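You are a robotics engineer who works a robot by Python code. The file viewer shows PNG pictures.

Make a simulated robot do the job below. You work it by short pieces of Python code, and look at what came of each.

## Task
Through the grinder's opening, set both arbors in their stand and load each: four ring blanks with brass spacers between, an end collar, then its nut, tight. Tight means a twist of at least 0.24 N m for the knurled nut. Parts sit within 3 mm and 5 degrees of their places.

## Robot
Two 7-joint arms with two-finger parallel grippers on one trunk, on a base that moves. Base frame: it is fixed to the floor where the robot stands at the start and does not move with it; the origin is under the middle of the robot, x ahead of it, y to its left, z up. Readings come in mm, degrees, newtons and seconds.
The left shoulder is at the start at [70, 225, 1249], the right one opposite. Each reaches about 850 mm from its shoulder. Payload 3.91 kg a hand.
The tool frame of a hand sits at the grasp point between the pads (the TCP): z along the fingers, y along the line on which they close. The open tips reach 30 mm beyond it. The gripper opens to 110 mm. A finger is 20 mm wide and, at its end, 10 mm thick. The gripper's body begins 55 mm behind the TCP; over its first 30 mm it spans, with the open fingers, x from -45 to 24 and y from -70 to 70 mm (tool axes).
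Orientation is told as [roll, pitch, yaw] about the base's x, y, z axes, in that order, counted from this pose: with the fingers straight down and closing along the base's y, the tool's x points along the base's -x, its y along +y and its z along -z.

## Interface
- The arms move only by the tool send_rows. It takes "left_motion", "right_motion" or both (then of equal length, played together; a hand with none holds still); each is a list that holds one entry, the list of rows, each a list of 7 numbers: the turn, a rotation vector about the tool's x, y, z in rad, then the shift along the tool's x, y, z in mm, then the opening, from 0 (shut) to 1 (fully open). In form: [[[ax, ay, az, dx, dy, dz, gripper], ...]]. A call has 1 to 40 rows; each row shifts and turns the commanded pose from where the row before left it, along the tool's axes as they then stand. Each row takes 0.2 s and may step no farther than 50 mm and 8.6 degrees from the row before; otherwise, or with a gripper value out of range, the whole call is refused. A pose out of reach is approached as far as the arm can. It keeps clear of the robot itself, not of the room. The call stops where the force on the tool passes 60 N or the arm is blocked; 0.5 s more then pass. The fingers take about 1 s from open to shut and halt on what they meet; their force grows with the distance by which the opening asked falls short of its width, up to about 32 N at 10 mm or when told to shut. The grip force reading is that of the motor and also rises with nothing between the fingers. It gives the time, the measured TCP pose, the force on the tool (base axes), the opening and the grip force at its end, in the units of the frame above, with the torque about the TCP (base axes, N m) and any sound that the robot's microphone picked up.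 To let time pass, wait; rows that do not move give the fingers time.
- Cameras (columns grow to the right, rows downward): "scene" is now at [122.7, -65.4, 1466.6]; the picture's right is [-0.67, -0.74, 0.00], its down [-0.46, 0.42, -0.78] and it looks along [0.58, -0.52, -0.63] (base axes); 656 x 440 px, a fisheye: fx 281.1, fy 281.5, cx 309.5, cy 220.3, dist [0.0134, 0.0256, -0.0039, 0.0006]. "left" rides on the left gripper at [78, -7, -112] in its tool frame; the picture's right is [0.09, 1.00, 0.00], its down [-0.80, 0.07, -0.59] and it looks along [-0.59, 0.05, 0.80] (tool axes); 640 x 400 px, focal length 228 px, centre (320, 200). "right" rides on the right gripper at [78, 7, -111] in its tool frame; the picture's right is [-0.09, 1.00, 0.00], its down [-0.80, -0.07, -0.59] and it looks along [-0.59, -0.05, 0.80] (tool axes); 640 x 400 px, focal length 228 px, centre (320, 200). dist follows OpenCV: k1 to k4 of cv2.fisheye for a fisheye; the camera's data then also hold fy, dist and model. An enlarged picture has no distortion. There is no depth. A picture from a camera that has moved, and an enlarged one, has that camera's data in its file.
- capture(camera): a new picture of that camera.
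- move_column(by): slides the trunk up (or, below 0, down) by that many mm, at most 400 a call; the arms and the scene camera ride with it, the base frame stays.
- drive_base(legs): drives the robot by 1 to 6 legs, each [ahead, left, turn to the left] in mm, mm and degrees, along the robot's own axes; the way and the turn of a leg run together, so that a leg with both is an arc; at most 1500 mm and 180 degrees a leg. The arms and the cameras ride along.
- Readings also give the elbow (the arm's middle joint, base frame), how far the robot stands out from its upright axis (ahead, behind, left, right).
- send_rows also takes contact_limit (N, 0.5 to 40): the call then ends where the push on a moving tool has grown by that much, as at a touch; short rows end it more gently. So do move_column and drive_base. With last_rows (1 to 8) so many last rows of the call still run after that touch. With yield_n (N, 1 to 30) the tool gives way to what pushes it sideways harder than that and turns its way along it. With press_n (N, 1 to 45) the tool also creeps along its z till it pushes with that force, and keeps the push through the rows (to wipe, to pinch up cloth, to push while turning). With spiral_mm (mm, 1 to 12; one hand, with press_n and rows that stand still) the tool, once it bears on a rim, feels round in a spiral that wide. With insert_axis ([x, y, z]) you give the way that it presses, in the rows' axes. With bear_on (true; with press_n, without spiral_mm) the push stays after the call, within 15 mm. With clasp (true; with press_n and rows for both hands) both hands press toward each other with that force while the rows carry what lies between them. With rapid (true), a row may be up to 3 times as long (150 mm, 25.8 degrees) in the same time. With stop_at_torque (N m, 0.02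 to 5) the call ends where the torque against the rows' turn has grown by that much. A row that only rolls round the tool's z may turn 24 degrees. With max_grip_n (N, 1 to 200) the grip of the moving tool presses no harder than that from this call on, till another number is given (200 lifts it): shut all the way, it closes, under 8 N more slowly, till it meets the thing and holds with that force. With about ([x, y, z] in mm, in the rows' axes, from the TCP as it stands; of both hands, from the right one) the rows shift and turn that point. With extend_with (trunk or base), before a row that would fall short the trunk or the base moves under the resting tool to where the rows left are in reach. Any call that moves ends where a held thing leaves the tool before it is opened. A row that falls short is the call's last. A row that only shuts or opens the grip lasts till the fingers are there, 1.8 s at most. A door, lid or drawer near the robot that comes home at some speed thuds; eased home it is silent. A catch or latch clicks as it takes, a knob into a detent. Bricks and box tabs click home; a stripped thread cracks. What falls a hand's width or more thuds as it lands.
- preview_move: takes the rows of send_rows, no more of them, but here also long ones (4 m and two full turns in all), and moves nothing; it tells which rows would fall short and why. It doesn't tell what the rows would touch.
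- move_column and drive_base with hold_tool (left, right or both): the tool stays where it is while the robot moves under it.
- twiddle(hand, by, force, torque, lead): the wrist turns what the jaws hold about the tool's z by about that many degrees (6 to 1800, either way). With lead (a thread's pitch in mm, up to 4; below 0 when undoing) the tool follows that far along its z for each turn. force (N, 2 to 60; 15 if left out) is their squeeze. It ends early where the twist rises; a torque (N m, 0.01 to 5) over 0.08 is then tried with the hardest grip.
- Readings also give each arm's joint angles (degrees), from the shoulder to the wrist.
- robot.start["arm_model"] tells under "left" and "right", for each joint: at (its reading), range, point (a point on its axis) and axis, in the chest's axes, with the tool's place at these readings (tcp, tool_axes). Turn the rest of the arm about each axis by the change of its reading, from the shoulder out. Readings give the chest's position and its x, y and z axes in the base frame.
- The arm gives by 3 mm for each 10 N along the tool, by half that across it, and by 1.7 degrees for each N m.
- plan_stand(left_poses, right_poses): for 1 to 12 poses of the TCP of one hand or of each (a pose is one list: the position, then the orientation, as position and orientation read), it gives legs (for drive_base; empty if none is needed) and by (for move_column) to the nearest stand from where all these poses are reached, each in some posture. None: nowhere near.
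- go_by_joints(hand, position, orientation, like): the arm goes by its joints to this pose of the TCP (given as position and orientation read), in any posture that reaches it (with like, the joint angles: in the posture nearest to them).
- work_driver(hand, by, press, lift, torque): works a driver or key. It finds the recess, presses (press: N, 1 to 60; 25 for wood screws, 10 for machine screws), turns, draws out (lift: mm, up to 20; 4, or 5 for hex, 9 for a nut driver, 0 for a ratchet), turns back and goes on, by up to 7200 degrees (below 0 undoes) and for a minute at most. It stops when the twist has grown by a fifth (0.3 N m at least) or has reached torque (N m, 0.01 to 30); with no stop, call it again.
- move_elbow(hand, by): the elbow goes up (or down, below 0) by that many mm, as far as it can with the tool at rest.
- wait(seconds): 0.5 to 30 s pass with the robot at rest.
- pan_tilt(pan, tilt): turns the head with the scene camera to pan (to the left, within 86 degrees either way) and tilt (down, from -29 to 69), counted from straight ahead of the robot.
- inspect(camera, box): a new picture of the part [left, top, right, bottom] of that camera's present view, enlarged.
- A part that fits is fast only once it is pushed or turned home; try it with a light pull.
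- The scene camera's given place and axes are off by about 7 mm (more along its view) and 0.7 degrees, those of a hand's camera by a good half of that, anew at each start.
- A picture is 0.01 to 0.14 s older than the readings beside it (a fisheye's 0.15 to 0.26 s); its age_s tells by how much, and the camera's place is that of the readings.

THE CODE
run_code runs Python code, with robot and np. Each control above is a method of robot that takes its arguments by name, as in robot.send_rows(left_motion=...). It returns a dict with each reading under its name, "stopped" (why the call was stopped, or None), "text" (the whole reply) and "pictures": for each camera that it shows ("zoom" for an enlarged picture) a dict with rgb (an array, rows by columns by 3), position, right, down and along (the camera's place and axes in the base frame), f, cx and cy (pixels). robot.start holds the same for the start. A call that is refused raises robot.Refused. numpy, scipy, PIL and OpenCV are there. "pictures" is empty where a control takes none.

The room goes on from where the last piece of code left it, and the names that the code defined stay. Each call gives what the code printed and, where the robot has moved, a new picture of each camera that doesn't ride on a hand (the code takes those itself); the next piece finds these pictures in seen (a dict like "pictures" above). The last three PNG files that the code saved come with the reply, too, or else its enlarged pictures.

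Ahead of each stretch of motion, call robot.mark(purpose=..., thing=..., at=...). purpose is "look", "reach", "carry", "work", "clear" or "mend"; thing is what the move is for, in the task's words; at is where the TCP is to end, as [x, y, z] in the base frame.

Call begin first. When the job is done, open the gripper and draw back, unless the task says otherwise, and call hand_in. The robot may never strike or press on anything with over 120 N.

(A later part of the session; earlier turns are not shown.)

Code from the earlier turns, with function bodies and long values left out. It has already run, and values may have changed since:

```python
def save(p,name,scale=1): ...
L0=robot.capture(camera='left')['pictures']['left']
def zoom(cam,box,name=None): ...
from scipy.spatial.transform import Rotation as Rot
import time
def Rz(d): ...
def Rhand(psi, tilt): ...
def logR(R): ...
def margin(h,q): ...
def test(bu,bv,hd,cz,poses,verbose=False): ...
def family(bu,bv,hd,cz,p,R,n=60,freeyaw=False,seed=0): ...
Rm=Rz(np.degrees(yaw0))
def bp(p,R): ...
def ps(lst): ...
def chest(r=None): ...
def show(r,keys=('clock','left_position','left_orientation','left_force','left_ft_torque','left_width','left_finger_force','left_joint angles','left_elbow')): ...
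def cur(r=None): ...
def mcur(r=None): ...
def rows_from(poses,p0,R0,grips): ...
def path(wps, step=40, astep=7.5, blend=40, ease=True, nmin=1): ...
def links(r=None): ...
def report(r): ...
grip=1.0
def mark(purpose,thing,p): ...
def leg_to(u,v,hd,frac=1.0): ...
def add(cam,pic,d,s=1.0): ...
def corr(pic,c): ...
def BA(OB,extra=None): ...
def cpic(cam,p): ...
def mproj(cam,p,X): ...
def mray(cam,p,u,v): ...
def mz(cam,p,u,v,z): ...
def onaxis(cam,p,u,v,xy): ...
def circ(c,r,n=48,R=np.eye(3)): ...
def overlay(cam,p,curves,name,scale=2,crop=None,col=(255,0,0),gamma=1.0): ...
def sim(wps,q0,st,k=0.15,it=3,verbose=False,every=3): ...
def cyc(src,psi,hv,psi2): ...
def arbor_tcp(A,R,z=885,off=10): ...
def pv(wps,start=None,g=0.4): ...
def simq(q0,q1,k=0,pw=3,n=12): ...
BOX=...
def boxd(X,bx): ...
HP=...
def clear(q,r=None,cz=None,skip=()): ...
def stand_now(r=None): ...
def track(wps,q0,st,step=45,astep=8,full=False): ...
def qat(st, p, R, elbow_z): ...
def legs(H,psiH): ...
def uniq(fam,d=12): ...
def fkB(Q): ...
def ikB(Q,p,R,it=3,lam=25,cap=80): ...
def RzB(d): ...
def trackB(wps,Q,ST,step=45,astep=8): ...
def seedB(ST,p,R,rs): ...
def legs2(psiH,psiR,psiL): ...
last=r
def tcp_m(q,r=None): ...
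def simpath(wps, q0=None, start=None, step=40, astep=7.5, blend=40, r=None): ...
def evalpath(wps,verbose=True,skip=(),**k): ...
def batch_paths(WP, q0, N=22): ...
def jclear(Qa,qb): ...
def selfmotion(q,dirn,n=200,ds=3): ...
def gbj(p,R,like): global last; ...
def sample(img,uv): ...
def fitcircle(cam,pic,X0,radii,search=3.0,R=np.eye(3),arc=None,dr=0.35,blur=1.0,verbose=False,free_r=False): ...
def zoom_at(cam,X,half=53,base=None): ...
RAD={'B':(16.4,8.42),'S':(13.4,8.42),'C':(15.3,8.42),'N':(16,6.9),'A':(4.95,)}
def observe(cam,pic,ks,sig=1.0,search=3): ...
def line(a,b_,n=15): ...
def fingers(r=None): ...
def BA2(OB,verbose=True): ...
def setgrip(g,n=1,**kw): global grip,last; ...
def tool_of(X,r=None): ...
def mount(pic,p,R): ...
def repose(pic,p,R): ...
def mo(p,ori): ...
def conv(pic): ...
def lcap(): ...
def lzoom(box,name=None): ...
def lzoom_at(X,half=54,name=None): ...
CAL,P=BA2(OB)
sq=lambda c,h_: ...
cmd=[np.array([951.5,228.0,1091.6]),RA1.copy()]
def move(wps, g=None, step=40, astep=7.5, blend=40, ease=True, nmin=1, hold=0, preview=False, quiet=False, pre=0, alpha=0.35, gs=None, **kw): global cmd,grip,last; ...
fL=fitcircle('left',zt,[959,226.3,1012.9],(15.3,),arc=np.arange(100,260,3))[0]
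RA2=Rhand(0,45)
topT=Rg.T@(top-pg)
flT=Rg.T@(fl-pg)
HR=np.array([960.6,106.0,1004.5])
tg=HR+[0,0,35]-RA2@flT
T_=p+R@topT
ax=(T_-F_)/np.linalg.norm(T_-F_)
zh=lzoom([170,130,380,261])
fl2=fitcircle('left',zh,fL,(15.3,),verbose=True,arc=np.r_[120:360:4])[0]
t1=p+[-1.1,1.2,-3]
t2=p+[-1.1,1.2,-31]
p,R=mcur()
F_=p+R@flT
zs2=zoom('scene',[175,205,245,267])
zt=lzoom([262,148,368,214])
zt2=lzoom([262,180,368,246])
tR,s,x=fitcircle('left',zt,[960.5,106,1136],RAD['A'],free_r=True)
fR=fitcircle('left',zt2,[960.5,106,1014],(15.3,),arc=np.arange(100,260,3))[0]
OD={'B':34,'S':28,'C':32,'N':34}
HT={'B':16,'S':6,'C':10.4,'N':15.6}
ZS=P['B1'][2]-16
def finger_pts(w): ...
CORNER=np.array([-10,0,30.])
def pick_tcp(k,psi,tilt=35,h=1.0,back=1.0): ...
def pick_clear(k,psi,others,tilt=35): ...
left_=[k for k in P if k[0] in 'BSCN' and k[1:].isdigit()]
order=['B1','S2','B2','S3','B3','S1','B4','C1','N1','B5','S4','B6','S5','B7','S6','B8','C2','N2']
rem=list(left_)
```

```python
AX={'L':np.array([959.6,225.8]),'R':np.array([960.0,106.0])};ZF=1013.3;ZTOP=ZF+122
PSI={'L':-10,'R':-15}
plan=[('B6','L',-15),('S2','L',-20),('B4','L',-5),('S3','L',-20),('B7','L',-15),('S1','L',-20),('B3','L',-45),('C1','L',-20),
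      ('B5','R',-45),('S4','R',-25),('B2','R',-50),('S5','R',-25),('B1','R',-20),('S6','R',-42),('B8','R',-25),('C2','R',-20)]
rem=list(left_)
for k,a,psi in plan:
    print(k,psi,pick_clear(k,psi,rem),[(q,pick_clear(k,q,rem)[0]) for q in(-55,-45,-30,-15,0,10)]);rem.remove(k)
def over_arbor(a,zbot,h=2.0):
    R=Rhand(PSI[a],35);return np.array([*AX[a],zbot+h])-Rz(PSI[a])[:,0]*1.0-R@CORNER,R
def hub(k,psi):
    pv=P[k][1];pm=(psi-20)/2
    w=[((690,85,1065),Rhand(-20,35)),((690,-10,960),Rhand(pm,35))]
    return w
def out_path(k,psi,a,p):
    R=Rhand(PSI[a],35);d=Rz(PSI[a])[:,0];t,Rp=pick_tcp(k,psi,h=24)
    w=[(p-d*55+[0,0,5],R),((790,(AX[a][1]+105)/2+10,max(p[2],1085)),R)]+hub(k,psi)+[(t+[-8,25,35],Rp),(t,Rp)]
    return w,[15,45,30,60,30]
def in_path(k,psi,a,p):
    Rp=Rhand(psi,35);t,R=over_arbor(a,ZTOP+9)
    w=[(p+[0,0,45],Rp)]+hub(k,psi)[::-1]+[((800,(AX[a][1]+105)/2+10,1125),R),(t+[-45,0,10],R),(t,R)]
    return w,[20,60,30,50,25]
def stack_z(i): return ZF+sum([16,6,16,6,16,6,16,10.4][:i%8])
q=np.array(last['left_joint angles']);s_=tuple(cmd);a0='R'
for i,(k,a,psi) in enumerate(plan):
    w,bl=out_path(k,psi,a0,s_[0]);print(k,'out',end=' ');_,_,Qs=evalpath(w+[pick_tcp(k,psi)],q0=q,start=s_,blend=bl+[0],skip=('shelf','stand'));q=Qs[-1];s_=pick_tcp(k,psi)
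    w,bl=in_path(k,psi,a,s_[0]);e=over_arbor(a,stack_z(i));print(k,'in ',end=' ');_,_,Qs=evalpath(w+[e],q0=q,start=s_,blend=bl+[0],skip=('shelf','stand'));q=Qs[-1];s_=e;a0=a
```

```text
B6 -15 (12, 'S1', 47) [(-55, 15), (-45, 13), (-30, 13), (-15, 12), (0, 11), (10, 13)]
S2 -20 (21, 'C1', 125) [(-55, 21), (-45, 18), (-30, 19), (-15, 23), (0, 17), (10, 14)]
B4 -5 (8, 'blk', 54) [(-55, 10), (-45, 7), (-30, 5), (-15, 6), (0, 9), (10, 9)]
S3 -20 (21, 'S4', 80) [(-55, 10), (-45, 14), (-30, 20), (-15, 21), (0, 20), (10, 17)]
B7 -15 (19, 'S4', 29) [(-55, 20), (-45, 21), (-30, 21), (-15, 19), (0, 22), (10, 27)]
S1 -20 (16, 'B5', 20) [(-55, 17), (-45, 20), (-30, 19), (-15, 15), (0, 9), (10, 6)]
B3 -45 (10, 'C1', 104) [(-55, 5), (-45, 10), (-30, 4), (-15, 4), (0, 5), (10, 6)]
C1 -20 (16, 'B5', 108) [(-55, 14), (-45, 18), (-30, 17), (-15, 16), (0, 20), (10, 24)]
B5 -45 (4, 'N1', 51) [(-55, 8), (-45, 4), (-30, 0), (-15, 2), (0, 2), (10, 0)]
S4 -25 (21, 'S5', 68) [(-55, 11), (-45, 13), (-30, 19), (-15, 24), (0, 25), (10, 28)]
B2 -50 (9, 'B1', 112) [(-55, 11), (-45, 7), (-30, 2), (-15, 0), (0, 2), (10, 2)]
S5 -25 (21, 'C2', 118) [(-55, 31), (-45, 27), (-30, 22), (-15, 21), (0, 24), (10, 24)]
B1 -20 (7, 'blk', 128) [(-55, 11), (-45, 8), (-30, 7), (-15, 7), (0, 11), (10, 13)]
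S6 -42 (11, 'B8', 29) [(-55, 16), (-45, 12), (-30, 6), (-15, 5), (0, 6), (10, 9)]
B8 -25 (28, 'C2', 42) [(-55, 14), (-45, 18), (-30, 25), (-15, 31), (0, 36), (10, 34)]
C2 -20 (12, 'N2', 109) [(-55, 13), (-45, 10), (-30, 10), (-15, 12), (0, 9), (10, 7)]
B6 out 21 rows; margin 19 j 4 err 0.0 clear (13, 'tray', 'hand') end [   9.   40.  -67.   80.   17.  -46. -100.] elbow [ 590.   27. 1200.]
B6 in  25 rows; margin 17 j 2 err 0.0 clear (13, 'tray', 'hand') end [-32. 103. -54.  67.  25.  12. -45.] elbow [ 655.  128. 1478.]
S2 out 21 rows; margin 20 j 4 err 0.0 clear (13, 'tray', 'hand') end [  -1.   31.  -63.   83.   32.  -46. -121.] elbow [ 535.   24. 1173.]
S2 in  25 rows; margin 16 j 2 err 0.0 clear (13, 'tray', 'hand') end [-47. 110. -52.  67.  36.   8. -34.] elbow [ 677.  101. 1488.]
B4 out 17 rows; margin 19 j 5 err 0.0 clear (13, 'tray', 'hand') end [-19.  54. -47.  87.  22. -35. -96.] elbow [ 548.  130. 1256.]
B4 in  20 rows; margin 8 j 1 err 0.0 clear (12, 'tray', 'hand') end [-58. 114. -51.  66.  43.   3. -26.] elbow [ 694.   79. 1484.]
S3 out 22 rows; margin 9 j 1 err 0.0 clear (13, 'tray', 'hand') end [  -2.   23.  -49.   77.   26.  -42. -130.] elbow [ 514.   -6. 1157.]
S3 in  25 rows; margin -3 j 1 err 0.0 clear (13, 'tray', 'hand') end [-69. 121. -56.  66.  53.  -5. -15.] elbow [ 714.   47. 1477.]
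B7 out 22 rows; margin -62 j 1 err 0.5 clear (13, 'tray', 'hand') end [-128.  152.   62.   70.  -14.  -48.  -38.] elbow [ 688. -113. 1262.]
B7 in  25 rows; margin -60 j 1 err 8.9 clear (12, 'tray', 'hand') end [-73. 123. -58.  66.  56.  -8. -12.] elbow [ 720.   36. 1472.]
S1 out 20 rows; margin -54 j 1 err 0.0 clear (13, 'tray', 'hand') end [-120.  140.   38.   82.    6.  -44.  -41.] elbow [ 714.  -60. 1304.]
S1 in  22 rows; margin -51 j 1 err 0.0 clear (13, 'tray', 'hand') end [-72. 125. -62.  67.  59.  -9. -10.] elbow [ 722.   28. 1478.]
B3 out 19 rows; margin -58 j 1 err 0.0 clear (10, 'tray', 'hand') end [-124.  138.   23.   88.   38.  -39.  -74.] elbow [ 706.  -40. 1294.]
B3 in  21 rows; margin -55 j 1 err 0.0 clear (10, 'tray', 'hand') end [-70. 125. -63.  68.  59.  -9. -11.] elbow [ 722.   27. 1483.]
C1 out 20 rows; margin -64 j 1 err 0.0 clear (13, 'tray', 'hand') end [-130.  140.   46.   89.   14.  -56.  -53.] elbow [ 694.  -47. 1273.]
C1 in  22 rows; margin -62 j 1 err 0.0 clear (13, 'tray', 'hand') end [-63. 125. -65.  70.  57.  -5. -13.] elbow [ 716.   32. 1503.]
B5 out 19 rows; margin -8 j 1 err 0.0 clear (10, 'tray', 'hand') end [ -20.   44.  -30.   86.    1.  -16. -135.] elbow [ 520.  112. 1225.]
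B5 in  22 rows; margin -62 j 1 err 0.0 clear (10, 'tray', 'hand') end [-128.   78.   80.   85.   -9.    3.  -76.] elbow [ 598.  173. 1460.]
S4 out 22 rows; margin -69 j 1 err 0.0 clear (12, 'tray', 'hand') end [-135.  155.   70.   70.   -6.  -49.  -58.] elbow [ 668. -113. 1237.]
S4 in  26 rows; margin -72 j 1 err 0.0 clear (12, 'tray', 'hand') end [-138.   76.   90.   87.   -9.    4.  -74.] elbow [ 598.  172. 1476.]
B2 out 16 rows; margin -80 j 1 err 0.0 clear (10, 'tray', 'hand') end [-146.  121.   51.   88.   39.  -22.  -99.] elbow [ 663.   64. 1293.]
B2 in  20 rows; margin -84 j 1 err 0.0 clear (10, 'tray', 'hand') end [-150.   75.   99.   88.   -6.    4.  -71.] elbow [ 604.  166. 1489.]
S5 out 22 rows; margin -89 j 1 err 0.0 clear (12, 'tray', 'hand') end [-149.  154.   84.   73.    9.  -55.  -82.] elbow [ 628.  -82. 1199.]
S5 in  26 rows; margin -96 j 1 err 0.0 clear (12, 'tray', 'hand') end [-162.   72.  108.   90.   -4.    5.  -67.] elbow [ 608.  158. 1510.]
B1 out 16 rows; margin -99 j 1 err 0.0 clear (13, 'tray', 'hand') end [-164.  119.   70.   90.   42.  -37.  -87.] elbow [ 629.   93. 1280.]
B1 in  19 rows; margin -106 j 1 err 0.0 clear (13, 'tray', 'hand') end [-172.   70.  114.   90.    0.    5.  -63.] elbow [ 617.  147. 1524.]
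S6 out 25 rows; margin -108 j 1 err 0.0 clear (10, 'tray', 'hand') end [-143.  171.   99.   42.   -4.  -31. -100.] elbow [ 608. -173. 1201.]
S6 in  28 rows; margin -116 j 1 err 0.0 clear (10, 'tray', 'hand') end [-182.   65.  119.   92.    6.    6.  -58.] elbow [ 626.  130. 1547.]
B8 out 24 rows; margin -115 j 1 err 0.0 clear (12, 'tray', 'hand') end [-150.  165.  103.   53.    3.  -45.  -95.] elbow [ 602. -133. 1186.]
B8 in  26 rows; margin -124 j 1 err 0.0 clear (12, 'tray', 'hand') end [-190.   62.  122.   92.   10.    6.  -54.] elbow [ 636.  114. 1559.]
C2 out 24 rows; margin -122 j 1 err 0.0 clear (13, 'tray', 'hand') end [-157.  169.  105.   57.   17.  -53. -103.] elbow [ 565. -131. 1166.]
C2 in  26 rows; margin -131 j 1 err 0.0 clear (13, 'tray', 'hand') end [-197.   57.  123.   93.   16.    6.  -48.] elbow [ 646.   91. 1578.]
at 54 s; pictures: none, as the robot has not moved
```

```python
plan=[('B6','L',-15),('S2','L',-20),('B4','L',0),('S3','L',-20),('B7','L',-15),('S1','L',-25),('B3','L',-45),('C1','L',-20),
      ('B5','R',-55),('S4','R',-20),('B2','R',-52),('S5','R',-25),('B1','R',-5),('S6','R',-42),('B8','R',-25),('C2','R',-20)]
BOX['tray']=([741,27,944],[850,295,1001]);BOX['low'][0][0]=820;BOX['wallR'][0][0]=820
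def mk_out(x,k,psi,a,p):
    R=Rhand(PSI[a],35);d=Rz(PSI[a])[:,0];t,Rp=pick_tcp(k,psi,h=25)
    H1=np.array([672+16*x[0],50+70*x[1],1060+25*x[2]]);H2=np.array([668+22*x[3],-40+60*x[4],935+45*x[5]])
    b0=p-d*55+[0,0,5];A=b0+(H1-b0)*.55;A[2]=max(A[2],1078)+25*x[8]
    return [(b0,R),(A,R),(H1,Rhand(-40+40*x[6],35)),(H2,Rhand((psi-20)/2-20+40*x[7],35)),(t+[-6,22,32],Rp),(t,Rp)],[15,45,25,60,30]
def mk_in(x,k,psi,a,p):
    Rp=Rhand(psi,35);t,R=over_arbor(a,ZTOP+8)
    H1=np.array([672+16*x[0],50+70*x[1],1060+25*x[2]]);H2=np.array([668+22*x[3],-40+60*x[4],935+45*x[5]])
    e=t+[-45,0,10];A=H1+(e-H1)*.55;A[2]+=-25*x[8]
    return [(p+[0,0,45],Rp),(H2,Rhand((psi-20)/2-20+40*x[7],35)),(H1,Rhand(-40+40*x[6],35)),(A,R),(e,R),(t,R)],[20,60,25,50,25]
def cost_len(w):
    Pw=np.array([x[0] for x in w],float);Rs=Rot.from_matrix(np.array([x[1] for x in w]))
    return np.linalg.norm(np.diff(Pw,axis=0),axis=1).sum()+2*np.degrees((Rs[:-1].inv()*Rs[1:]).magnitude()).sum()
def plan_cycle(i,q,s_,a0,n=260,seed=0,only_in=False):
    k,a,psi=plan[i];rs=np.random.RandomState(seed+i);pk=pick_tcp(k,psi);e=over_arbor(a,stack_z(i))
    X=rs.rand(n,18);WP=[];Ws=[]
    for x in X:
        wo=None if only_in else mk_out(x[:9],k,psi,a0,s_[0]);wi=mk_in(x[9:],k,psi,a,s_[0] if only_in else pk[0]);Ws.append((wo,wi))
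        WP.append([s_]+([] if only_in else wo[0]+[pk])+wi[0]+[e])
    w,cl,Q,_=batch_paths(WP,q,N=40 if only_in else 70);ln=np.array([cost_len(x) for x in WP])
    sc=np.minimum(w,17)-0.35*np.abs(Q[:,0]-(-8))-0.03*(ln-ln.min())-np.maximum(12-cl,0)*2
    j=sc.argmax();return Ws[j],(round(w[j]),round(cl[j]),round(ln[j]-ln.min()),np.round(Q[j]))
t0=time.time();q=np.array(last['left_joint angles']);s_=tuple(cmd);a0='R'
for i in range(6):
    k,a,psi=plan[i];(wo,wi),inf=plan_cycle(i,q,s_,a0);print(k,inf)
    _,_,Qs=evalpath(wo[0]+[pick_tcp(k,psi)],q0=q,start=s_,blend=wo[1]+[0],skip=('shelf','stand'));q=Qs[-1];s_=pick_tcp(k,psi)
    e=over_arbor(a,stack_z(i));_,_,Qs=evalpath(wi[0]+[e],q0=q,start=s_,blend=wi[1]+[0],skip=('shelf','stand'));q=Qs[-1];s_=e;a0=a
print(time.time()-t0)
```

```text
B6 (17, 21, 112, array([-20., 102., -61.,  67.,  21.,  14., -50.]))
22 rows; margin 19 j 4 err 0.0 clear (30, 'tray', 'hand') end [ 11.  40. -69.  80.  17. -47. -98.] elbow [ 596.   26. 1203.]
25 rows; margin 17 j 2 err 0.0 clear (23, 'tray', 'hand') end [-20. 102. -61.  67.  21.  14. -50.] elbow [ 645.  137. 1477.]
S2 (17, 19, 118, array([-21., 105., -62.,  69.,  23.,  13., -47.]))
22 rows; margin 18 j 4 err 0.0 clear (28, 'hatch', 'hand') end [   7.   35.  -74.   83.   30.  -49. -110.] elbow [ 570.   17. 1184.]
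25 rows; margin 17 j 2 err 0.0 clear (20, 'tray', 'hand') end [-20. 105. -63.  69.  23.  13. -48.] elbow [ 647.  132. 1492.]
B4 (17, 26, 65, array([-24., 107., -61.,  70.,  25.,  13., -45.]))
17 rows; margin 18 j 4 err 0.0 clear (26, 'tray', 'hand') end [ -2.  59. -71.  87.  23. -43. -79.] elbow [ 597.  112. 1269.]
21 rows; margin 17 j 4 err 0.0 clear (28, 'tray', 'hand') end [-24. 107. -61.  70.  25.  13. -45.] elbow [ 652.  126. 1497.]
S3 (17, 21, 65, array([-26., 110., -63.,  71.,  28.,  12., -42.]))
22 rows; margin 17 j 4 err 0.0 clear (29, 'hatch', 'hand') end [  10.   32.  -68.   78.   21.  -48. -109.] elbow [ 575.   -6. 1179.]
25 rows; margin 18 j 2 err 0.0 clear (21, 'tray', 'hand') end [-25. 110. -63.  71.  28.  12. -43.] elbow [ 655.  119. 1511.]
B7 (17, 20, 46, array([-30., 112., -62.,  72.,  31.,  11., -39.]))
23 rows; margin 17 j 4 err 0.0 clear (26, 'tray', 'hand') end [  16.   29.  -65.   70.   13.  -48. -102.] elbow [ 589.  -33. 1180.]
25 rows; margin 18 j 2 err 0.0 clear (18, 'tray', 'hand') end [-29. 112. -62.  72.  31.  11. -39.] elbow [ 662.  110. 1515.]
S1 (17, 18, 48, array([-29., 114., -64.,  73.,  33.,  12., -38.]))
20 rows; margin 18 j 4 err 0.0 clear (18, 'low', 'hand') end [   3.   48.  -59.   82.   12.  -33. -106.] elbow [ 589.   69. 1224.]
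22 rows; margin 17 j 2 err 0.0 clear (18, 'low', 'hand') end [-28. 114. -65.  73.  32.  12. -38.] elbow [ 662.  104. 1527.]
31.61792278289795
at 54 s; pictures: none, as the robot has not moved
```

```python
def plan_cycle(i,q,s_,a0,n=160,seed=0,only_in=False,rounds=3):
    k,a,psi=plan[i];rs=np.random.RandomState(seed+i);pk=pick_tcp(k,psi);e=over_arbor(a,stack_z(i))
    mu=np.full(18,.5);sd=None;best=None
    for it in range(rounds):
        X=rs.rand(n,18) if sd is None else np.clip(mu+sd*rs.randn(n,18),0,1);WP=[];Ws=[]
        for x in X:
            wo=None if only_in else mk_out(x[:9],k,psi,a0,s_[0]);wi=mk_in(x[9:],k,psi,a,s_[0] if only_in else pk[0]);Ws.append((wo,wi))
            WP.append([s_]+([] if only_in else wo[0]+[pk])+wi[0]+[e])
        w,cl,Q,_=batch_paths(WP,q,N=36 if only_in else 64);ln=np.array([cost_len(x) for x in WP])
        sc=np.minimum(w,16)-0.5*np.maximum(np.abs(Q[:,0]+8)-6,0)-0.03*ln-np.maximum(15-cl,0)*2
        j=sc.argmax();el=np.argsort(-sc)[:16];mu=X[el].mean(0);sd=X[el].std(0)+.03
        if best is None or sc[j]>best[0]:best=(sc[j],Ws[j],(round(w[j]),round(cl[j]),round(ln[j]),np.round(Q[j])))
    return best[1],best[2]
NAME={'B':'ring blank','S':'brass spacer','C':'end collar','N':'knurled nut'}
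def gopen(k): return (OD[k[0]]+8)/110
def fetch(i,a0):
    global WI
    k,a,psi=plan[i];(wo,WI),inf=plan_cycle(i,np.array(last['left_joint angles']),tuple(cmd),a0);print(k,inf)
    mg,cl,Qs=evalpath(wo[0],start=tuple(cmd),blend=wo[1],skip=('shelf','stand'));assert mg>8 and cl[0]>10
    mark('reach',NAME[k[0]],wo[0][-1][0]);g0=grip
    r=move(wo[0],blend=wo[1],alpha=.2,gs=lambda ps_:[g0]*4+[gopen(k)]*(len(ps_)-4));assert r['stopped'] is None
    return look_part(i)
def look_part(i):
    k,a,psi=plan[i];z_=lzoom_at(P[k]);c_,s,x=fitcircle('left',z_,P[k],RAD[k[0]],dr=.3)
    print('part',c_,'off',x,'score',round(s,1))
    overlay('left',z_,[circ(c_,r,24) for r in RAD[k[0]]],'a.png',1.25,gamma=.8)
    return c_
c_=fetch(0,'R')
```

```text
B6 (16, 18, 1869, array([-16., 102., -63.,  67.,  20.,  14., -51.]))
21 rows; margin 16 j 4 err 0.0 clear (37, 'tray', 'hand') end [ 11.  44. -70.  86.  16. -50. -97.] elbow [ 605.   37. 1215.]
   err [-0.77 -2.51 -2.12] [ 0.16 -0.04  0.21]
t=59.0 stop=None p=[ 737.6  -273.07  835.1 ] ori=[ -0.2  35.  165.1] F=[-0.07 -0.5  -0.9 ] T=[ 0.02  0.01 -0.03] w=42.5 ff=0.1
   q=[10.9, 43.8, -69.7, 86.3, 16.4, -50.1, -97.0] elbow=[ 603.   37. 1215.] j5=[ 613. -178. 1026.]
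    ["left joints allow a turn about the tool's z of: [160.0, -200.0]"]
part [ 748.18 -275.02  797.93] off [ 0.15 -1.87] score 5.0
at 59 s; pictures: scene, a.png
```

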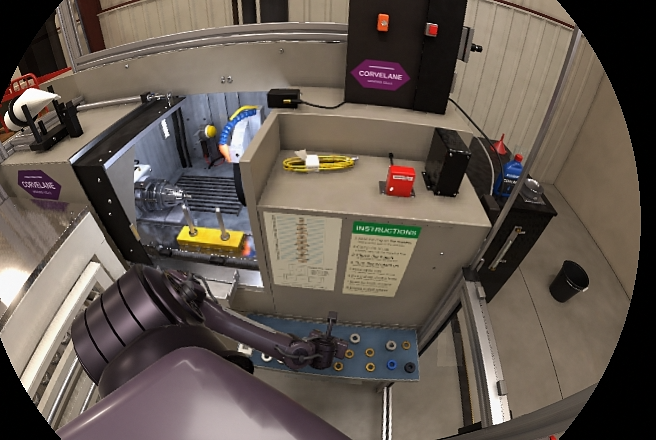

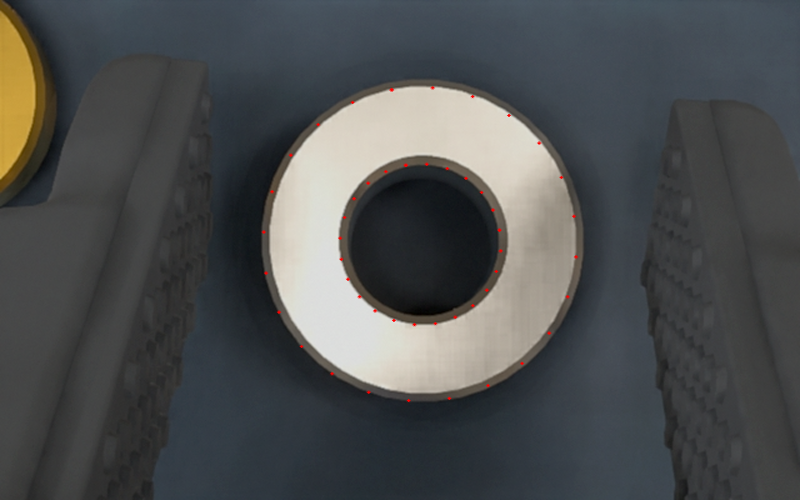

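```python
def ccur(): return Rm@cmd[0],Rm@cmd[1]
def lcap(): return repose(robot.capture(camera='left')['pictures']['left'],*ccur())
def lzoom(box,name=None):
    z=repose(robot.inspect(camera='left',box=[int(round(x)) for x in box])['pictures']['zoom'],*ccur())
    if name:save(z,name)
    return z
def lzoom_at(X,half=54,name=None):
    base=repose(dict(L0),*ccur());u,v=mproj('left',base,X)[0];hv=half*400/640
    u=np.clip(u,half,640-half);v=np.clip(v,hv,400-hv);return lzoom([u-half,v-hv,u+half,v+hv],name)
RAD['B']=(16.15,8.9)
def look_part(i,X=None,name='a.png'):
    k=plan[i][0];X=P[k] if X is None else X
    z_=lzoom_at(X);c_,s,x=fitcircle('left',z_,X,RAD[k[0]],dr=.25,free_r=True)
    print('part',c_,'off',x,'score',round(s,1))
    overlay('left',z_,[circ(c_,r+d,24) for r,d in zip(RAD[k[0]],x[2:])],name,1.25,gamma=.8)
    return c_
c_=look_part(0)
k,a,psi=plan[0];t,Rp=pick_tcp(k,psi,h=0);t[:2]+=c_[:2]-P[k][:2];print(t,cmd[0])
mark('reach',NAME[k[0]],t+[0,0,2])
r=move([(t+[0,0,14],Rp),(t+[0,0,5],Rp)],step=12,blend=0,alpha=.1)
ps_=[(t+[0,0,5-1.5*j],Rp) for j in range(1,8)];ps_.append((ps_[-1][0]+[0,0,2.0],Rp))
rows=rows_from(ps_,*cmd,[grip]*len(ps_))
r=robot.send_rows(left_motion=[rows],contact_limit=3,last_rows=1);last=r;report(r)
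```

```text
part [ 749.25 -273.56  797.93] off [ 1.21 -0.41  0.06  0.03] score 6.0
[ 739.57 -270.97  812.22] [ 738.21 -271.06  836.8 ]
   err [-1.81  0.06 -0.32] [ 0.05 -0.12 -0.24]
t=59.9 stop=None p=[ 737.76 -270.91  816.9 ] ori=[ -0.1  35.1 164.7] F=[-0.42 -1.5  -0.3 ] T=[ 0.   -0.02 -0.01] w=42.5 ff=0.0
   q=[11.3, 41.5, -70.5, 81.3, 16.6, -47.0, -96.8] elbow=[ 600.   28. 1207.] j5=[ 614. -178. 1010.]
    ["left joints allow a turn about the tool's z of: [150.0, -200.0]"]
t=62.0 stop=None p=[ 739.07 -271.21  813.  ] ori=[ -0.1  35.1 164.6] F=[ 0.03  0.36 -0.3 ] T=[-0.01  0.03  0.  ] w=42.5 ff=0.1
   q=[11.4, 41.1, -70.7, 80.4, 16.6, -46.6, -96.7] elbow=[ 599.   26. 1206.] j5=[ 614. -178. 1007.]
    ["left joints allow a turn about the tool's z of: [150.0, -200.0]", 'a touch in row 5; it went on from row 8']
at 62 s; pictures: scene, a.png
```

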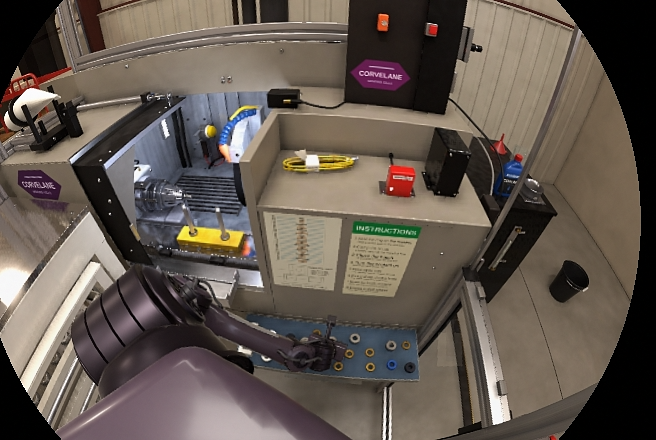

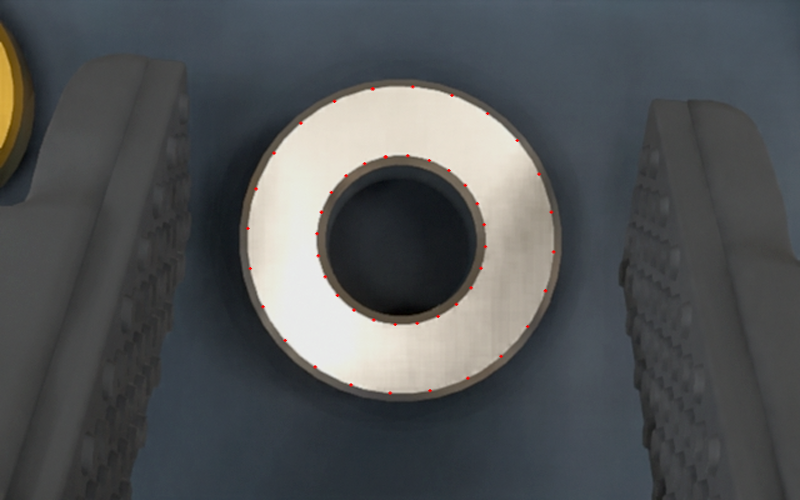

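```python
cmd=[np.array([t[0]-.1,t[1],813.0]),Rp.copy()]
c1=look_part(0,name='a.png')
r=setgrip(0.0)
c2=look_part(0,name='b.png')
inh=cmd[1].T@(c2-cmd[0]);print('in hand',inh)
```

```text
part [ 749.05 -274.51  797.93] off [ 1.01 -1.35  0.01  0.  ] score 6.7
t=63.2 stop=None p=[ 738.82 -271.58  813.2 ] ori=[ -0.1  34.9 164.7] F=[0.55 0.65 2.8 ] T=[ 0.02 -0.05 -0.01] w=32.6 ff=31.7
   q=[11.4, 41.0, -70.6, 80.4, 16.5, -46.6, -96.6] elbow=[ 599.   26. 1206.] j5=[ 614. -178. 1007.]
    ["left joints allow a turn about the tool's z of: [150.0, -200.0]"]
part [ 749.4  -273.52  797.93] off [ 1.36 -0.37 -0.01 -0.  ] score 6.1
in hand [-0.25 -0.1  18.22]
at 63 s; pictures: scene, a.png, b.png
```

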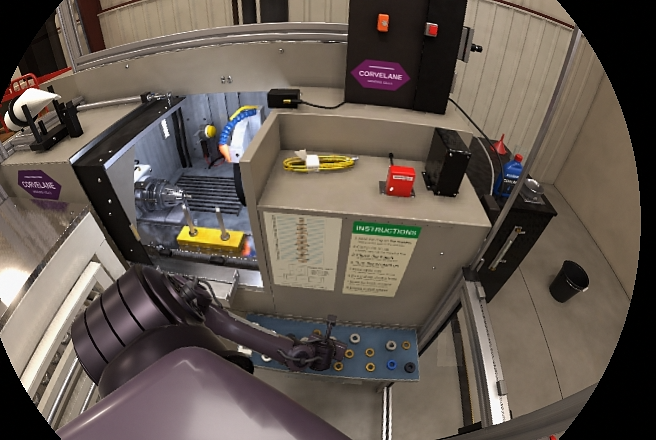

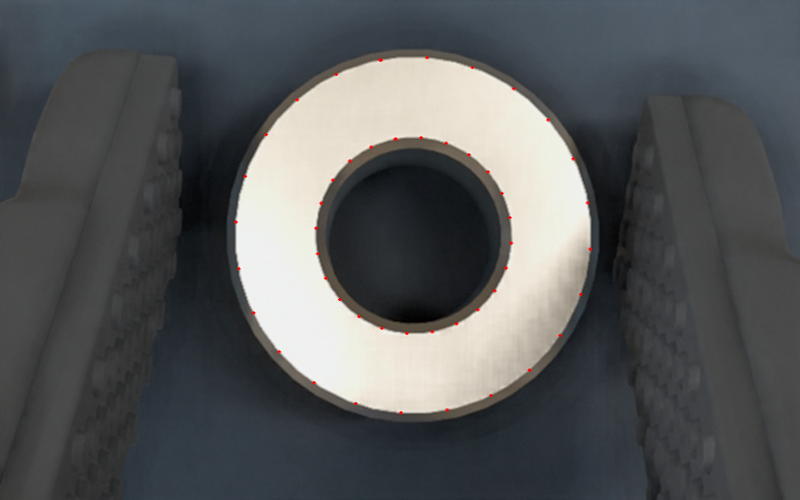

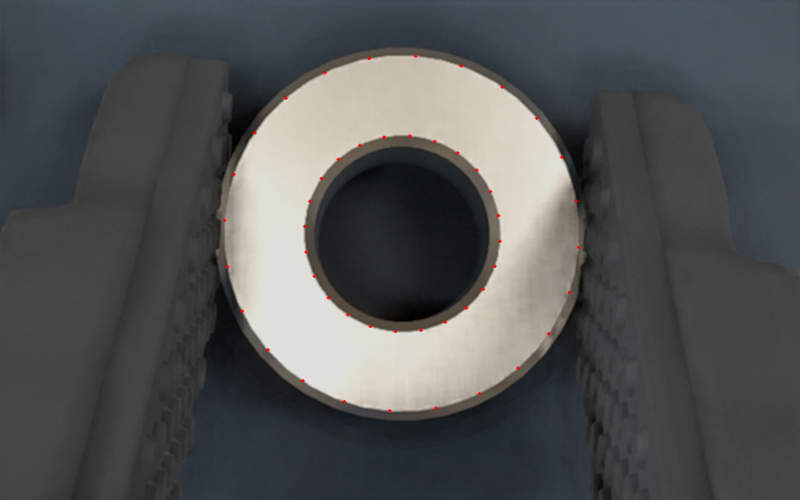

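```python
def carry(i,replan=False):
    global WI
    k,a,psi=plan[i];w,bl=WI;w=list(w);R=Rhand(PSI[a],35)
    t=np.array([*AX[a],ZTOP+8+HT[k[0]]])-R@inh
    w[0]=(cmd[0]+[0,0,45],cmd[1]);w[-1]=(t,R);w[-2]=(t+[-45,0,10],R)
    mg,cl,Qs=evalpath(w,start=tuple(cmd),blend=bl,skip=('shelf','stand'));assert mg>8 and cl[0]>10
    mark('carry',NAME[k[0]],t)
    r=move(w,blend=bl,alpha=.15,hold=1);assert r['stopped'] is None
    return look_top(i)
def look_top(i,dz=0):
    global inh
    k,a,psi=plan[i];X=cmd[0]+cmd[1]@inh
    z_=lzoom_at(X);c_,s,x=fitcircle('left',z_,X,RAD[k[0]],dr=.25,free_r=True,search=1.5)
    t_,s2,x2=fitcircle('left',z_,[*c_[:2],ZTOP],RAD['A'],dr=.2,free_r=True,search=2.5)
    print('ring',c_,x,round(s,1),'| tip',t_,x2,round(s2,1),'| tip-ring',(t_-c_)[:2])
    overlay('left',z_,[circ(c_,r+d,24) for r,d in zip(RAD[k[0]],x[2:])]+[circ(t_,RAD['A'][0]+x2[2],16)],'a.png',1.25,gamma=.8)
    return c_,t_
c_,t_=carry(0)
zs_=zoom_at('scene',[*AX['L'],ZTOP],half=22);save(zs_,'b.png')
```

```text
21 rows; margin 17 j 4 err 0.0 clear (17, 'tray', 'hand') end [-10. 122. -74.  80.  26.  18. -42.] elbow [ 630.  107. 1577.]
   err [-0.64 -2.43 -1.57] [ 0.08 -0.01  0.06]
t=68.7 stop=None p=[ 948.86  225.04 1172.8 ] ori=[ -0.1  35.  170. ] F=[ 0.77 -0.14 -1.1 ] T=[-0.03 -0.01  0.04] w=32.6 ff=32.6
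   q=[-9.5, 121.8, -74.3, 80.0, 25.7, 17.9, -42.3] elbow=[ 630.  109. 1576.] j5=[ 784.  242. 1375.]
    ["left joints allow a turn about the tool's z of: [160.0, -310.0]"]
ring [ 959.51  225.43 1159.06] [ 0.01 -0.01 -0.02 -0.  ] 5.5 | tip [ 959.77  226.78 1135.3 ] [0.26 1.35 0.06] 2.5 | tip-ring [0.26 1.35]
at 69 s; pictures: scene, a.png, b.png
```

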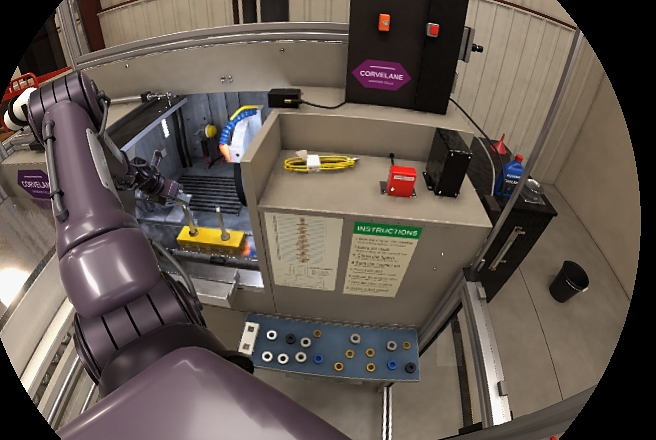

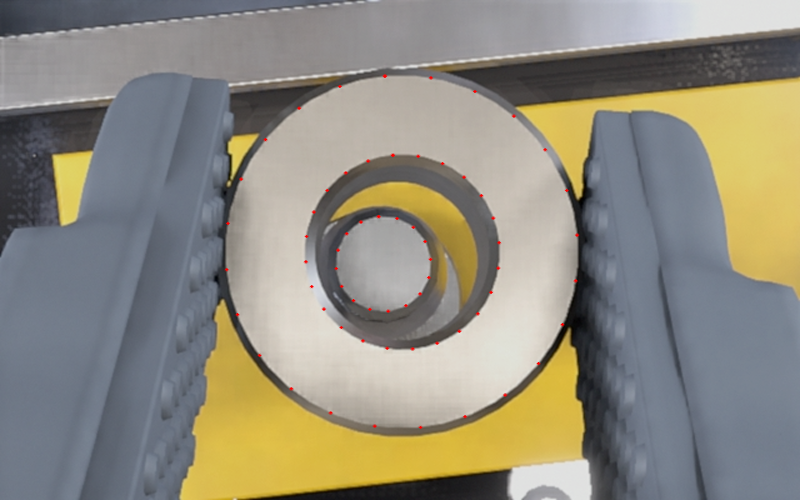

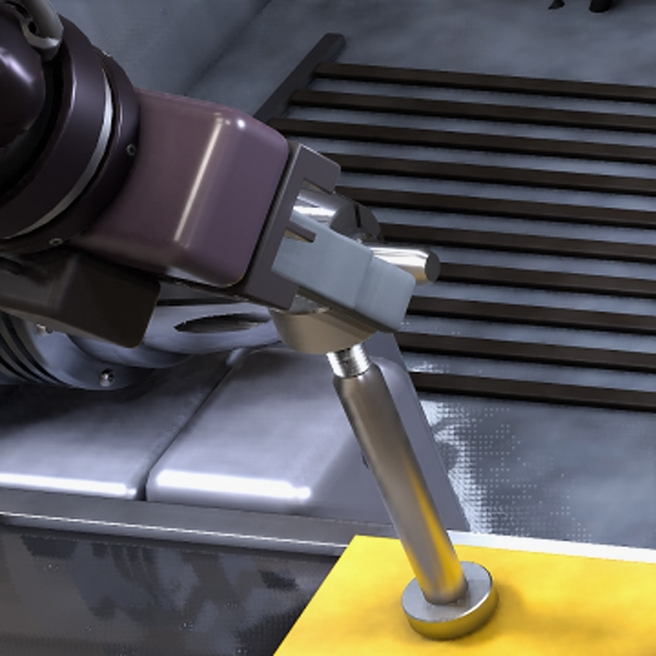

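```python
def lower(i,c_,t_,limit=8,extra=3):
    k,a,psi=plan[i];d=np.r_[(t_-c_)[:2],0];p,R=cmd
    dz=stack_z(i)+HT[k[0]]-c_[2]
    t1=p+d+[0,0,-4];t2=p+d+[0,0,dz-extra]
    mark('carry',NAME[k[0]],t2+[0,0,extra])
    r=move([(t1,R),(t2,R)],step=5,blend=0,ease=False,contact_limit=limit)
    print('ring bottom at',(mcur()[0]+mcur()[1]@inh)[2]-HT[k[0]],'expected',stack_z(i))
    return r
r=lower(0,c_,t_)
zs_=zoom_at('scene',[*AX['L'],ZF+40],half=22);save(zs_,'b.png')
z_=lzoom([245,130,385,218],'a.png')
```

```text
err [-0.32 -1.2   5.13] [-0.06 -0.29 -0.01]
t=74.5 stop=None p=[ 949.33  227.26 1046.5 ] ori=[  0.   35.3 170. ] F=[-1.89 -1.75  7.  ] T=[-0.1   0.13 -0.02] w=32.6 ff=32.3
   q=[-13.3, 100.7, -65.4, 66.4, 19.8, 14.5, -51.9] elbow=[ 638.  141. 1474.] j5=[ 787.  244. 1254.]
    ["left joints allow a turn about the tool's z of: [140.0, -240.0]"]
ring bottom at 1015.483486671649 expected 1013.3
at 75 s; pictures: scene, b.png, a.png
```

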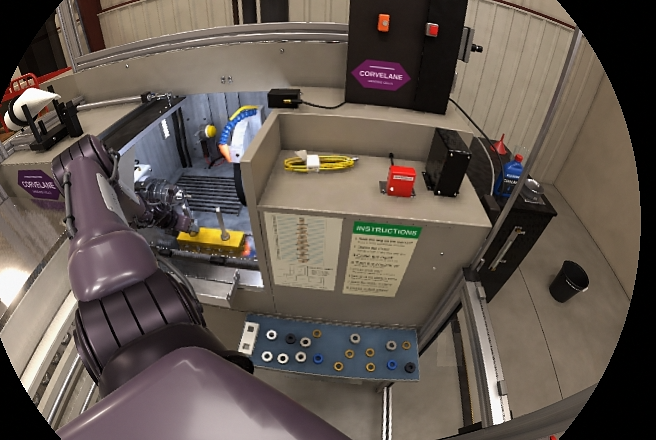

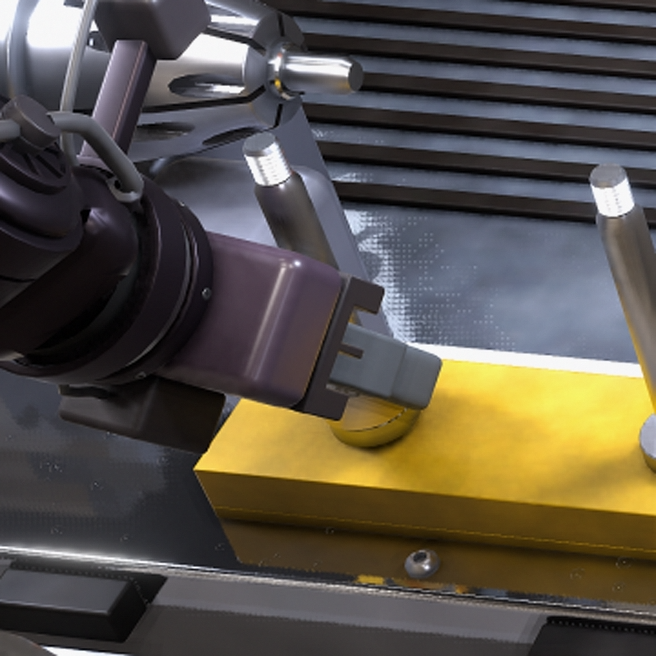

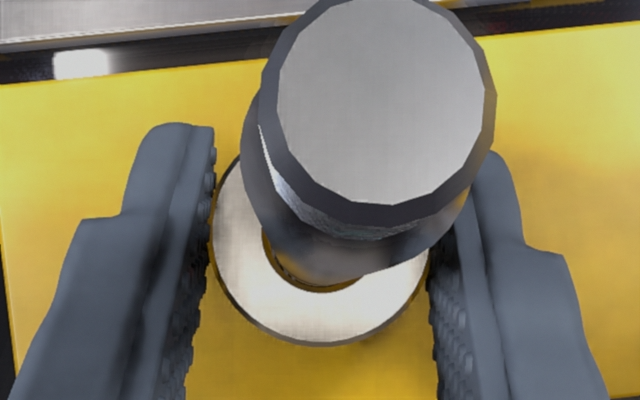

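```python
cmd=[np.array([949.65,228.46,1041.4]),Rhand(PSI['L'],35)]
def move(wps,g=None,step=40,astep=7.5,blend=40,ease=True,nmin=1,hold=0,preview=False,quiet=False,pre=0,alpha=0.15,gs=None,**kw):
    # rows count from the commanded pose, which is tracked here
    global last,grip,cmd
    p0,R0_=cmd
    ps_=[(p0,R0_)]*pre+(path([(p0,R0_)]+[(np.array(p,float),R) for p,R in wps],step,astep,blend,ease,nmin) if wps else [])
    ps_+=[ps_[-1]]*hold
    gg=grip if g is None else g
    G=[gg]*len(ps_) if gs is None else gs(ps_)
    rows=rows_from(ps_,p0,R0_,G)
    if preview:
        print(len(rows),'rows:',robot.preview_move(left_motion=[rows[:40]])['text']);return rows
    assert len(rows)<=40,len(rows)
    r=robot.send_rows(left_motion=[rows],**kw);last=r;grip=G[-1]
    pm,Rm_=mcur(r)
    if r['stopped'] is None and not any(k in kw for k in('press_n','yield_n')):
        pe,Re=ps_[-1];d=pm-pe;dr=logR(Rm_@Re.T)
        if not quiet:print('   err',d,np.degrees(dr))
        if np.linalg.norm(r['left_force'])>2.5: alpha=0
        elif np.linalg.norm(d)>6: alpha=1;print('   BIG ERROR')
        cmd=[pe+alpha*d,Rot.from_rotvec(dr*alpha).as_matrix()@Re]
    elif 'contact_limit' in kw:
        pts=np.array([p0]+[x[0] for x in ps_]);best=None
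        for i in range(len(ps_)):
            dd=pts[i+1]-pts[i];t=np.clip((pm-pts[i])@dd/(dd@dd+1e-9),0,1);x=pts[i]+t*dd;e=np.linalg.norm(x-pm)
            if best is None or e<best[0]:best=(e,x,ps_[i][1])
        cmd=[best[1],best[2]]
    else: cmd=[pm,Rm_]
    if not quiet: report(r)
    return r
def report(r):
    p,R=mcur(r);L=links(r)
    print(f"t={r['clock']} stop={r['stopped']} p={p} F={Rm.T@np.array(r['left_force'])} T={Rm.T@np.array(r['left_ft_torque'])} w={r['left_width']} ff={r['left_finger_force']} q={np.round(r['left_joint angles'])}")
    extra=[l for l in r['text'].split('\n') if not l.startswith(('clock','left_','right_','trunk travel','robot x','stands out','chest','head pan','left joints allow','stopped in'))]
    if extra: print('   ',extra)
def release(i):
    global cmd,last,grip
    k=plan[i][0];mark('clear',NAME[k[0]],cmd[0])
    return move([(cmd[0]+[0,0,1.0],cmd[1])],g=gopen(k),ease=False,hold=2,alpha=0)
release(0)
RAD['S']=(13.2,8.9)
c_=fetch(1,'L')
```

```text
err [ 1.04 -0.55  1.5 ] [-0.08  0.01  0.14]
t=76.1 stop=None p=[ 950.69  227.91 1043.9 ] F=[ 0.8   0.22 -0.1 ] T=[-0.03  0.01  0.04] w=41.8 ff=0.1 q=[-13. 100. -65.  66.  20.  15. -52.]
S2 (17, 20, 1890, array([-15., 104., -65.,  70.,  21.,  14., -50.]))
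21 rows; margin 22 j 4 err 0.0 clear (27, 'hatch', 'hand') end [   8.   38.  -76.   89.   31.  -53. -110.] elbow [ 581.   26. 1195.]
   err [-3.23 -1.96  1.98] [ 0.21  0.35 -0.04]
t=80.8 stop=None p=[ 656.4  -300.63  839.2 ] F=[-1.44  0.11  0.  ] T=[-0.01 -0.    0.02] w=35.9 ff=0.1 q=[   8.   39.  -75.   90.   31.  -53. -110.]
part [ 669.93 -301.98  787.93] off [ 0.88  0.12 -0.22 -0.11] score 5.3
at 81 s; pictures: scene, a.png
```

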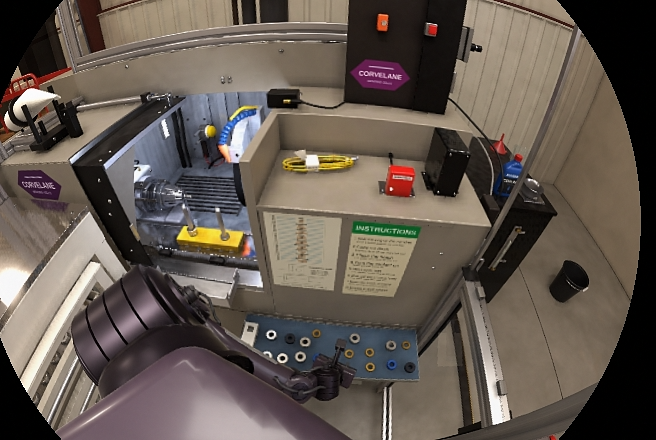

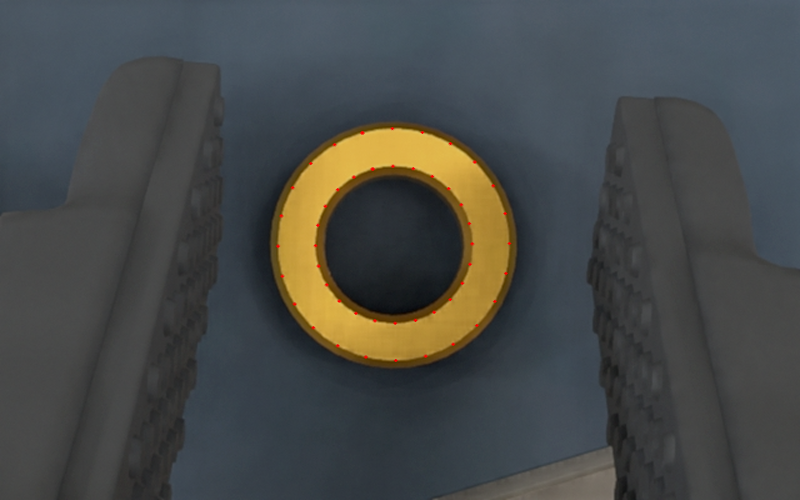

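```python
def grab(i,c_,touch=True,h=None):
    global cmd,last,inh
    k,a,psi=plan[i];t,Rp=pick_tcp(k,psi,h=-1.0,back=0.7);t[:2]+=c_[:2]-P[k][:2]   # t: tips on the shelf
    mark('reach',NAME[k[0]],t+[0,0,1])
    if touch:
        bo=0.6 if h is None else h
        n0=path([tuple(cmd),(t+[0,0,16],Rp),(t+[0,0,4],Rp)],step=5,blend=0,ease=False)
        ps_=n0+[(t+[0,0,4-1.6*j],Rp) for j in range(1,7)];ps_.append((ps_[-1][0]+[0,0,bo],Rp))
        r=robot.send_rows(left_motion=[rows_from(ps_,*cmd,[grip]*len(ps_))],contact_limit=3,last_rows=1);last=r;report(r)
        assert 'a touch' in r['text'] and abs(mcur()[0][2]-t[2])<4.5
        cmd=[t+[0,0,bo],Rp.copy()]
    else:
        r=move([(t+[0,0,16],Rp),(t+[0,0,h],Rp)],step=10,blend=0);assert r['stopped'] is None
    r=setgrip(0.0)
    c2=look_part(i,X=c_,name='b.png');inh=cmd[1].T@(c2-cmd[0]);print('in hand',inh)
    assert abs(r['left_width']-(OD[k[0]]-1.5))<2.5
    return c2
c2=grab(1,c_)
```

```text
t=84.4 stop=None p=[ 659.98 -297.01  810.5 ] F=[-0.44 -0.24  0.2 ] T=[ 0.    0.01 -0.03] w=35.9 ff=0.0 q=[   8.   36.  -75.   83.   29.  -49. -108.]
    ['a touch in row 10; it went on from row 12']
t=85.4 stop=None p=[ 660.16 -297.94  810.4 ] F=[-0.83  0.45  1.3 ] T=[-0.04  0.03  0.01] w=26.5 ff=32.0 q=[   8.   36.  -76.   83.   30.  -49. -108.]
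part [ 670.75 -302.12  787.93] off [ 0.82 -0.14  0.02  0.05] score 5.7
in hand [-5.07 -0.15 25.62]
at 85 s; pictures: scene, b.png
```

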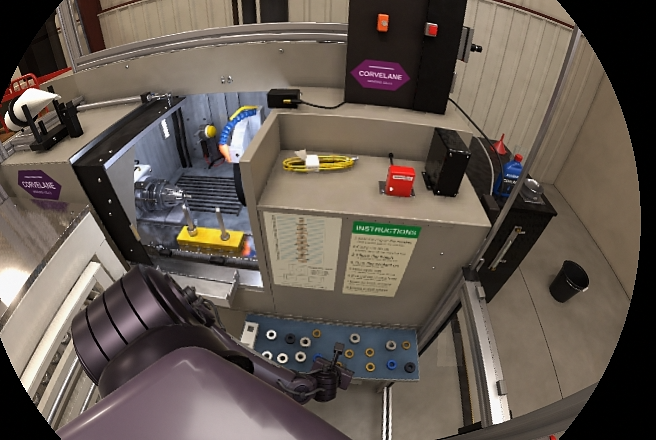

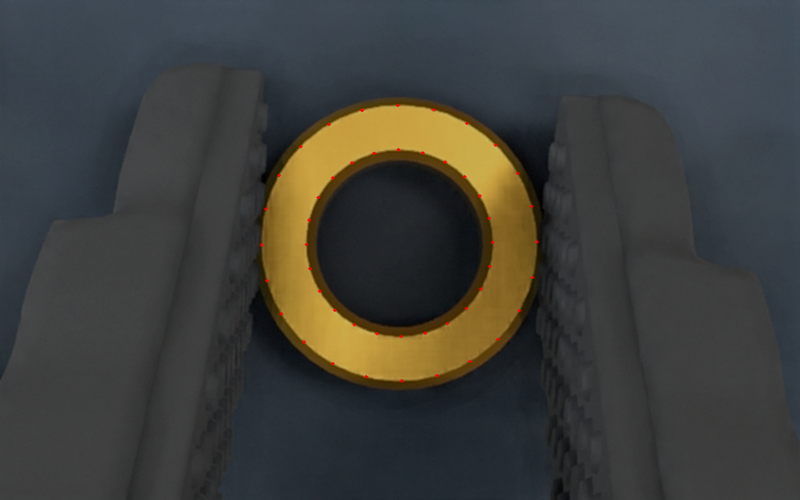

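```python
c_,t_=carry(1)
zs_=zoom_at('scene',[*AX['L'],ZTOP-40],half=24);save(zs_,'b.png')
```

```text
22 rows; margin 18 j 2 err 0.0 clear (20, 'tray', 'hand') end [-10. 121. -74.  79.  25.  19. -42.] elbow [ 629.  108. 1576.]
   err [ 0.48  1.   -2.7 ] [-0.02 -0.1  -0.2 ]
t=91.0 stop=None p=[ 949.68  228.49 1170.5 ] F=[-0.35  0.83 -0.2 ] T=[-0.01 -0.04  0.03] w=26.5 ff=31.7 q=[ -9. 121. -74.  79.  25.  18. -43.]
ring [ 959.7   225.95 1148.9 ] [0.03 0.   0.01 0.06] 5.0 | tip [ 958.96  225.16 1135.3 ] [-0.75 -0.78  0.1 ] 2.7 | tip-ring [-0.75 -0.78]
at 91 s; pictures: scene, a.png, b.png
```

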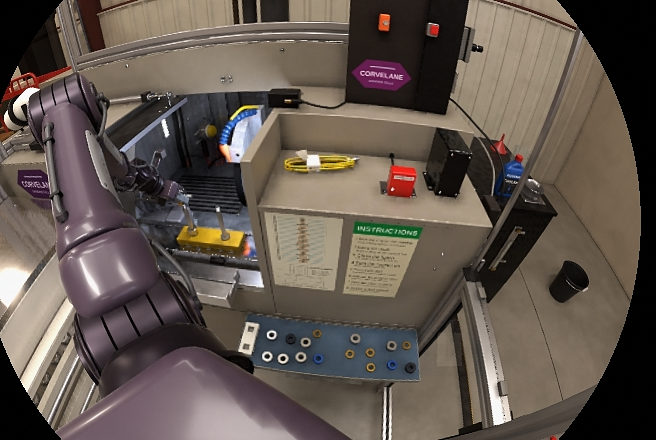

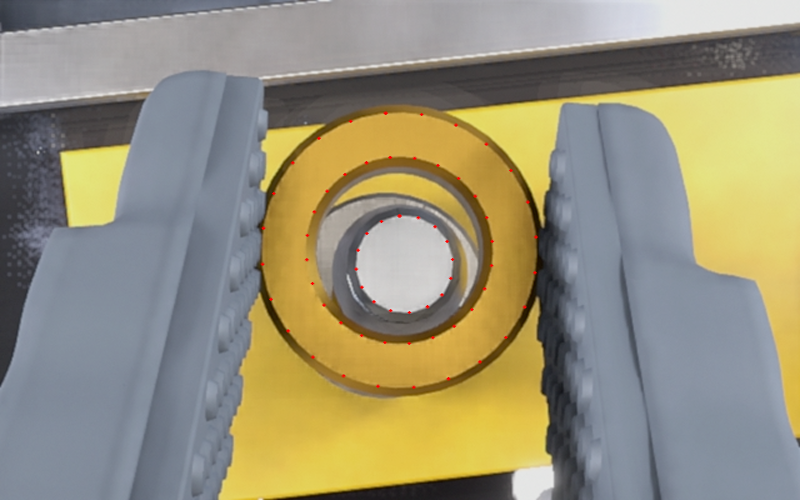

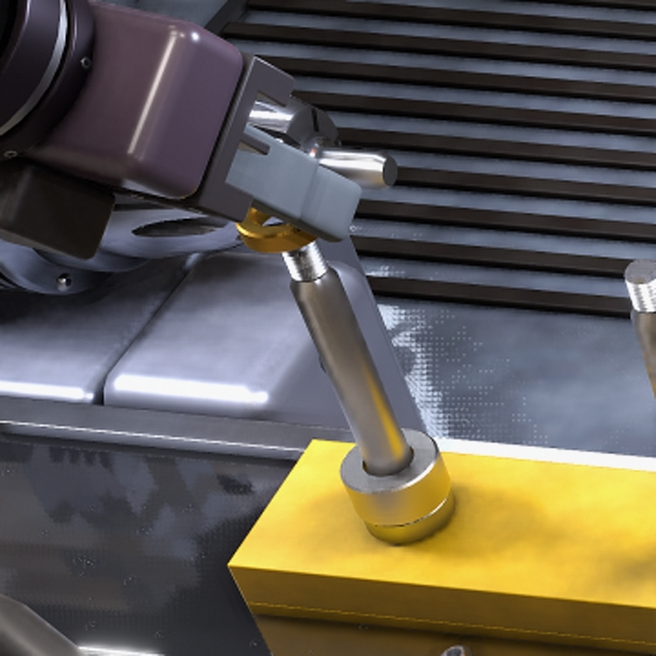

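```python
r=lower(1,c_,t_,limit=6,extra=1.0)
z_=lzoom([245,130,385,218],'a.png')
```

```text
t=96.3 stop=stopped in row 23 (left hand): the force on the tool changed by as much as was asked; the commanded pose now lies on the row's line, as far along as the tool got p=[ 947.26  226.67 1062.7 ] F=[1.05 0.59 0.3 ] T=[ 0.06 -0.06  0.  ] w=26.5 ff=32.0 q=[-12. 104. -68.  70.  21.  14. -50.]
ring bottom at 1032.821173902628 expected 1029.3
at 96 s; pictures: scene, a.png
```

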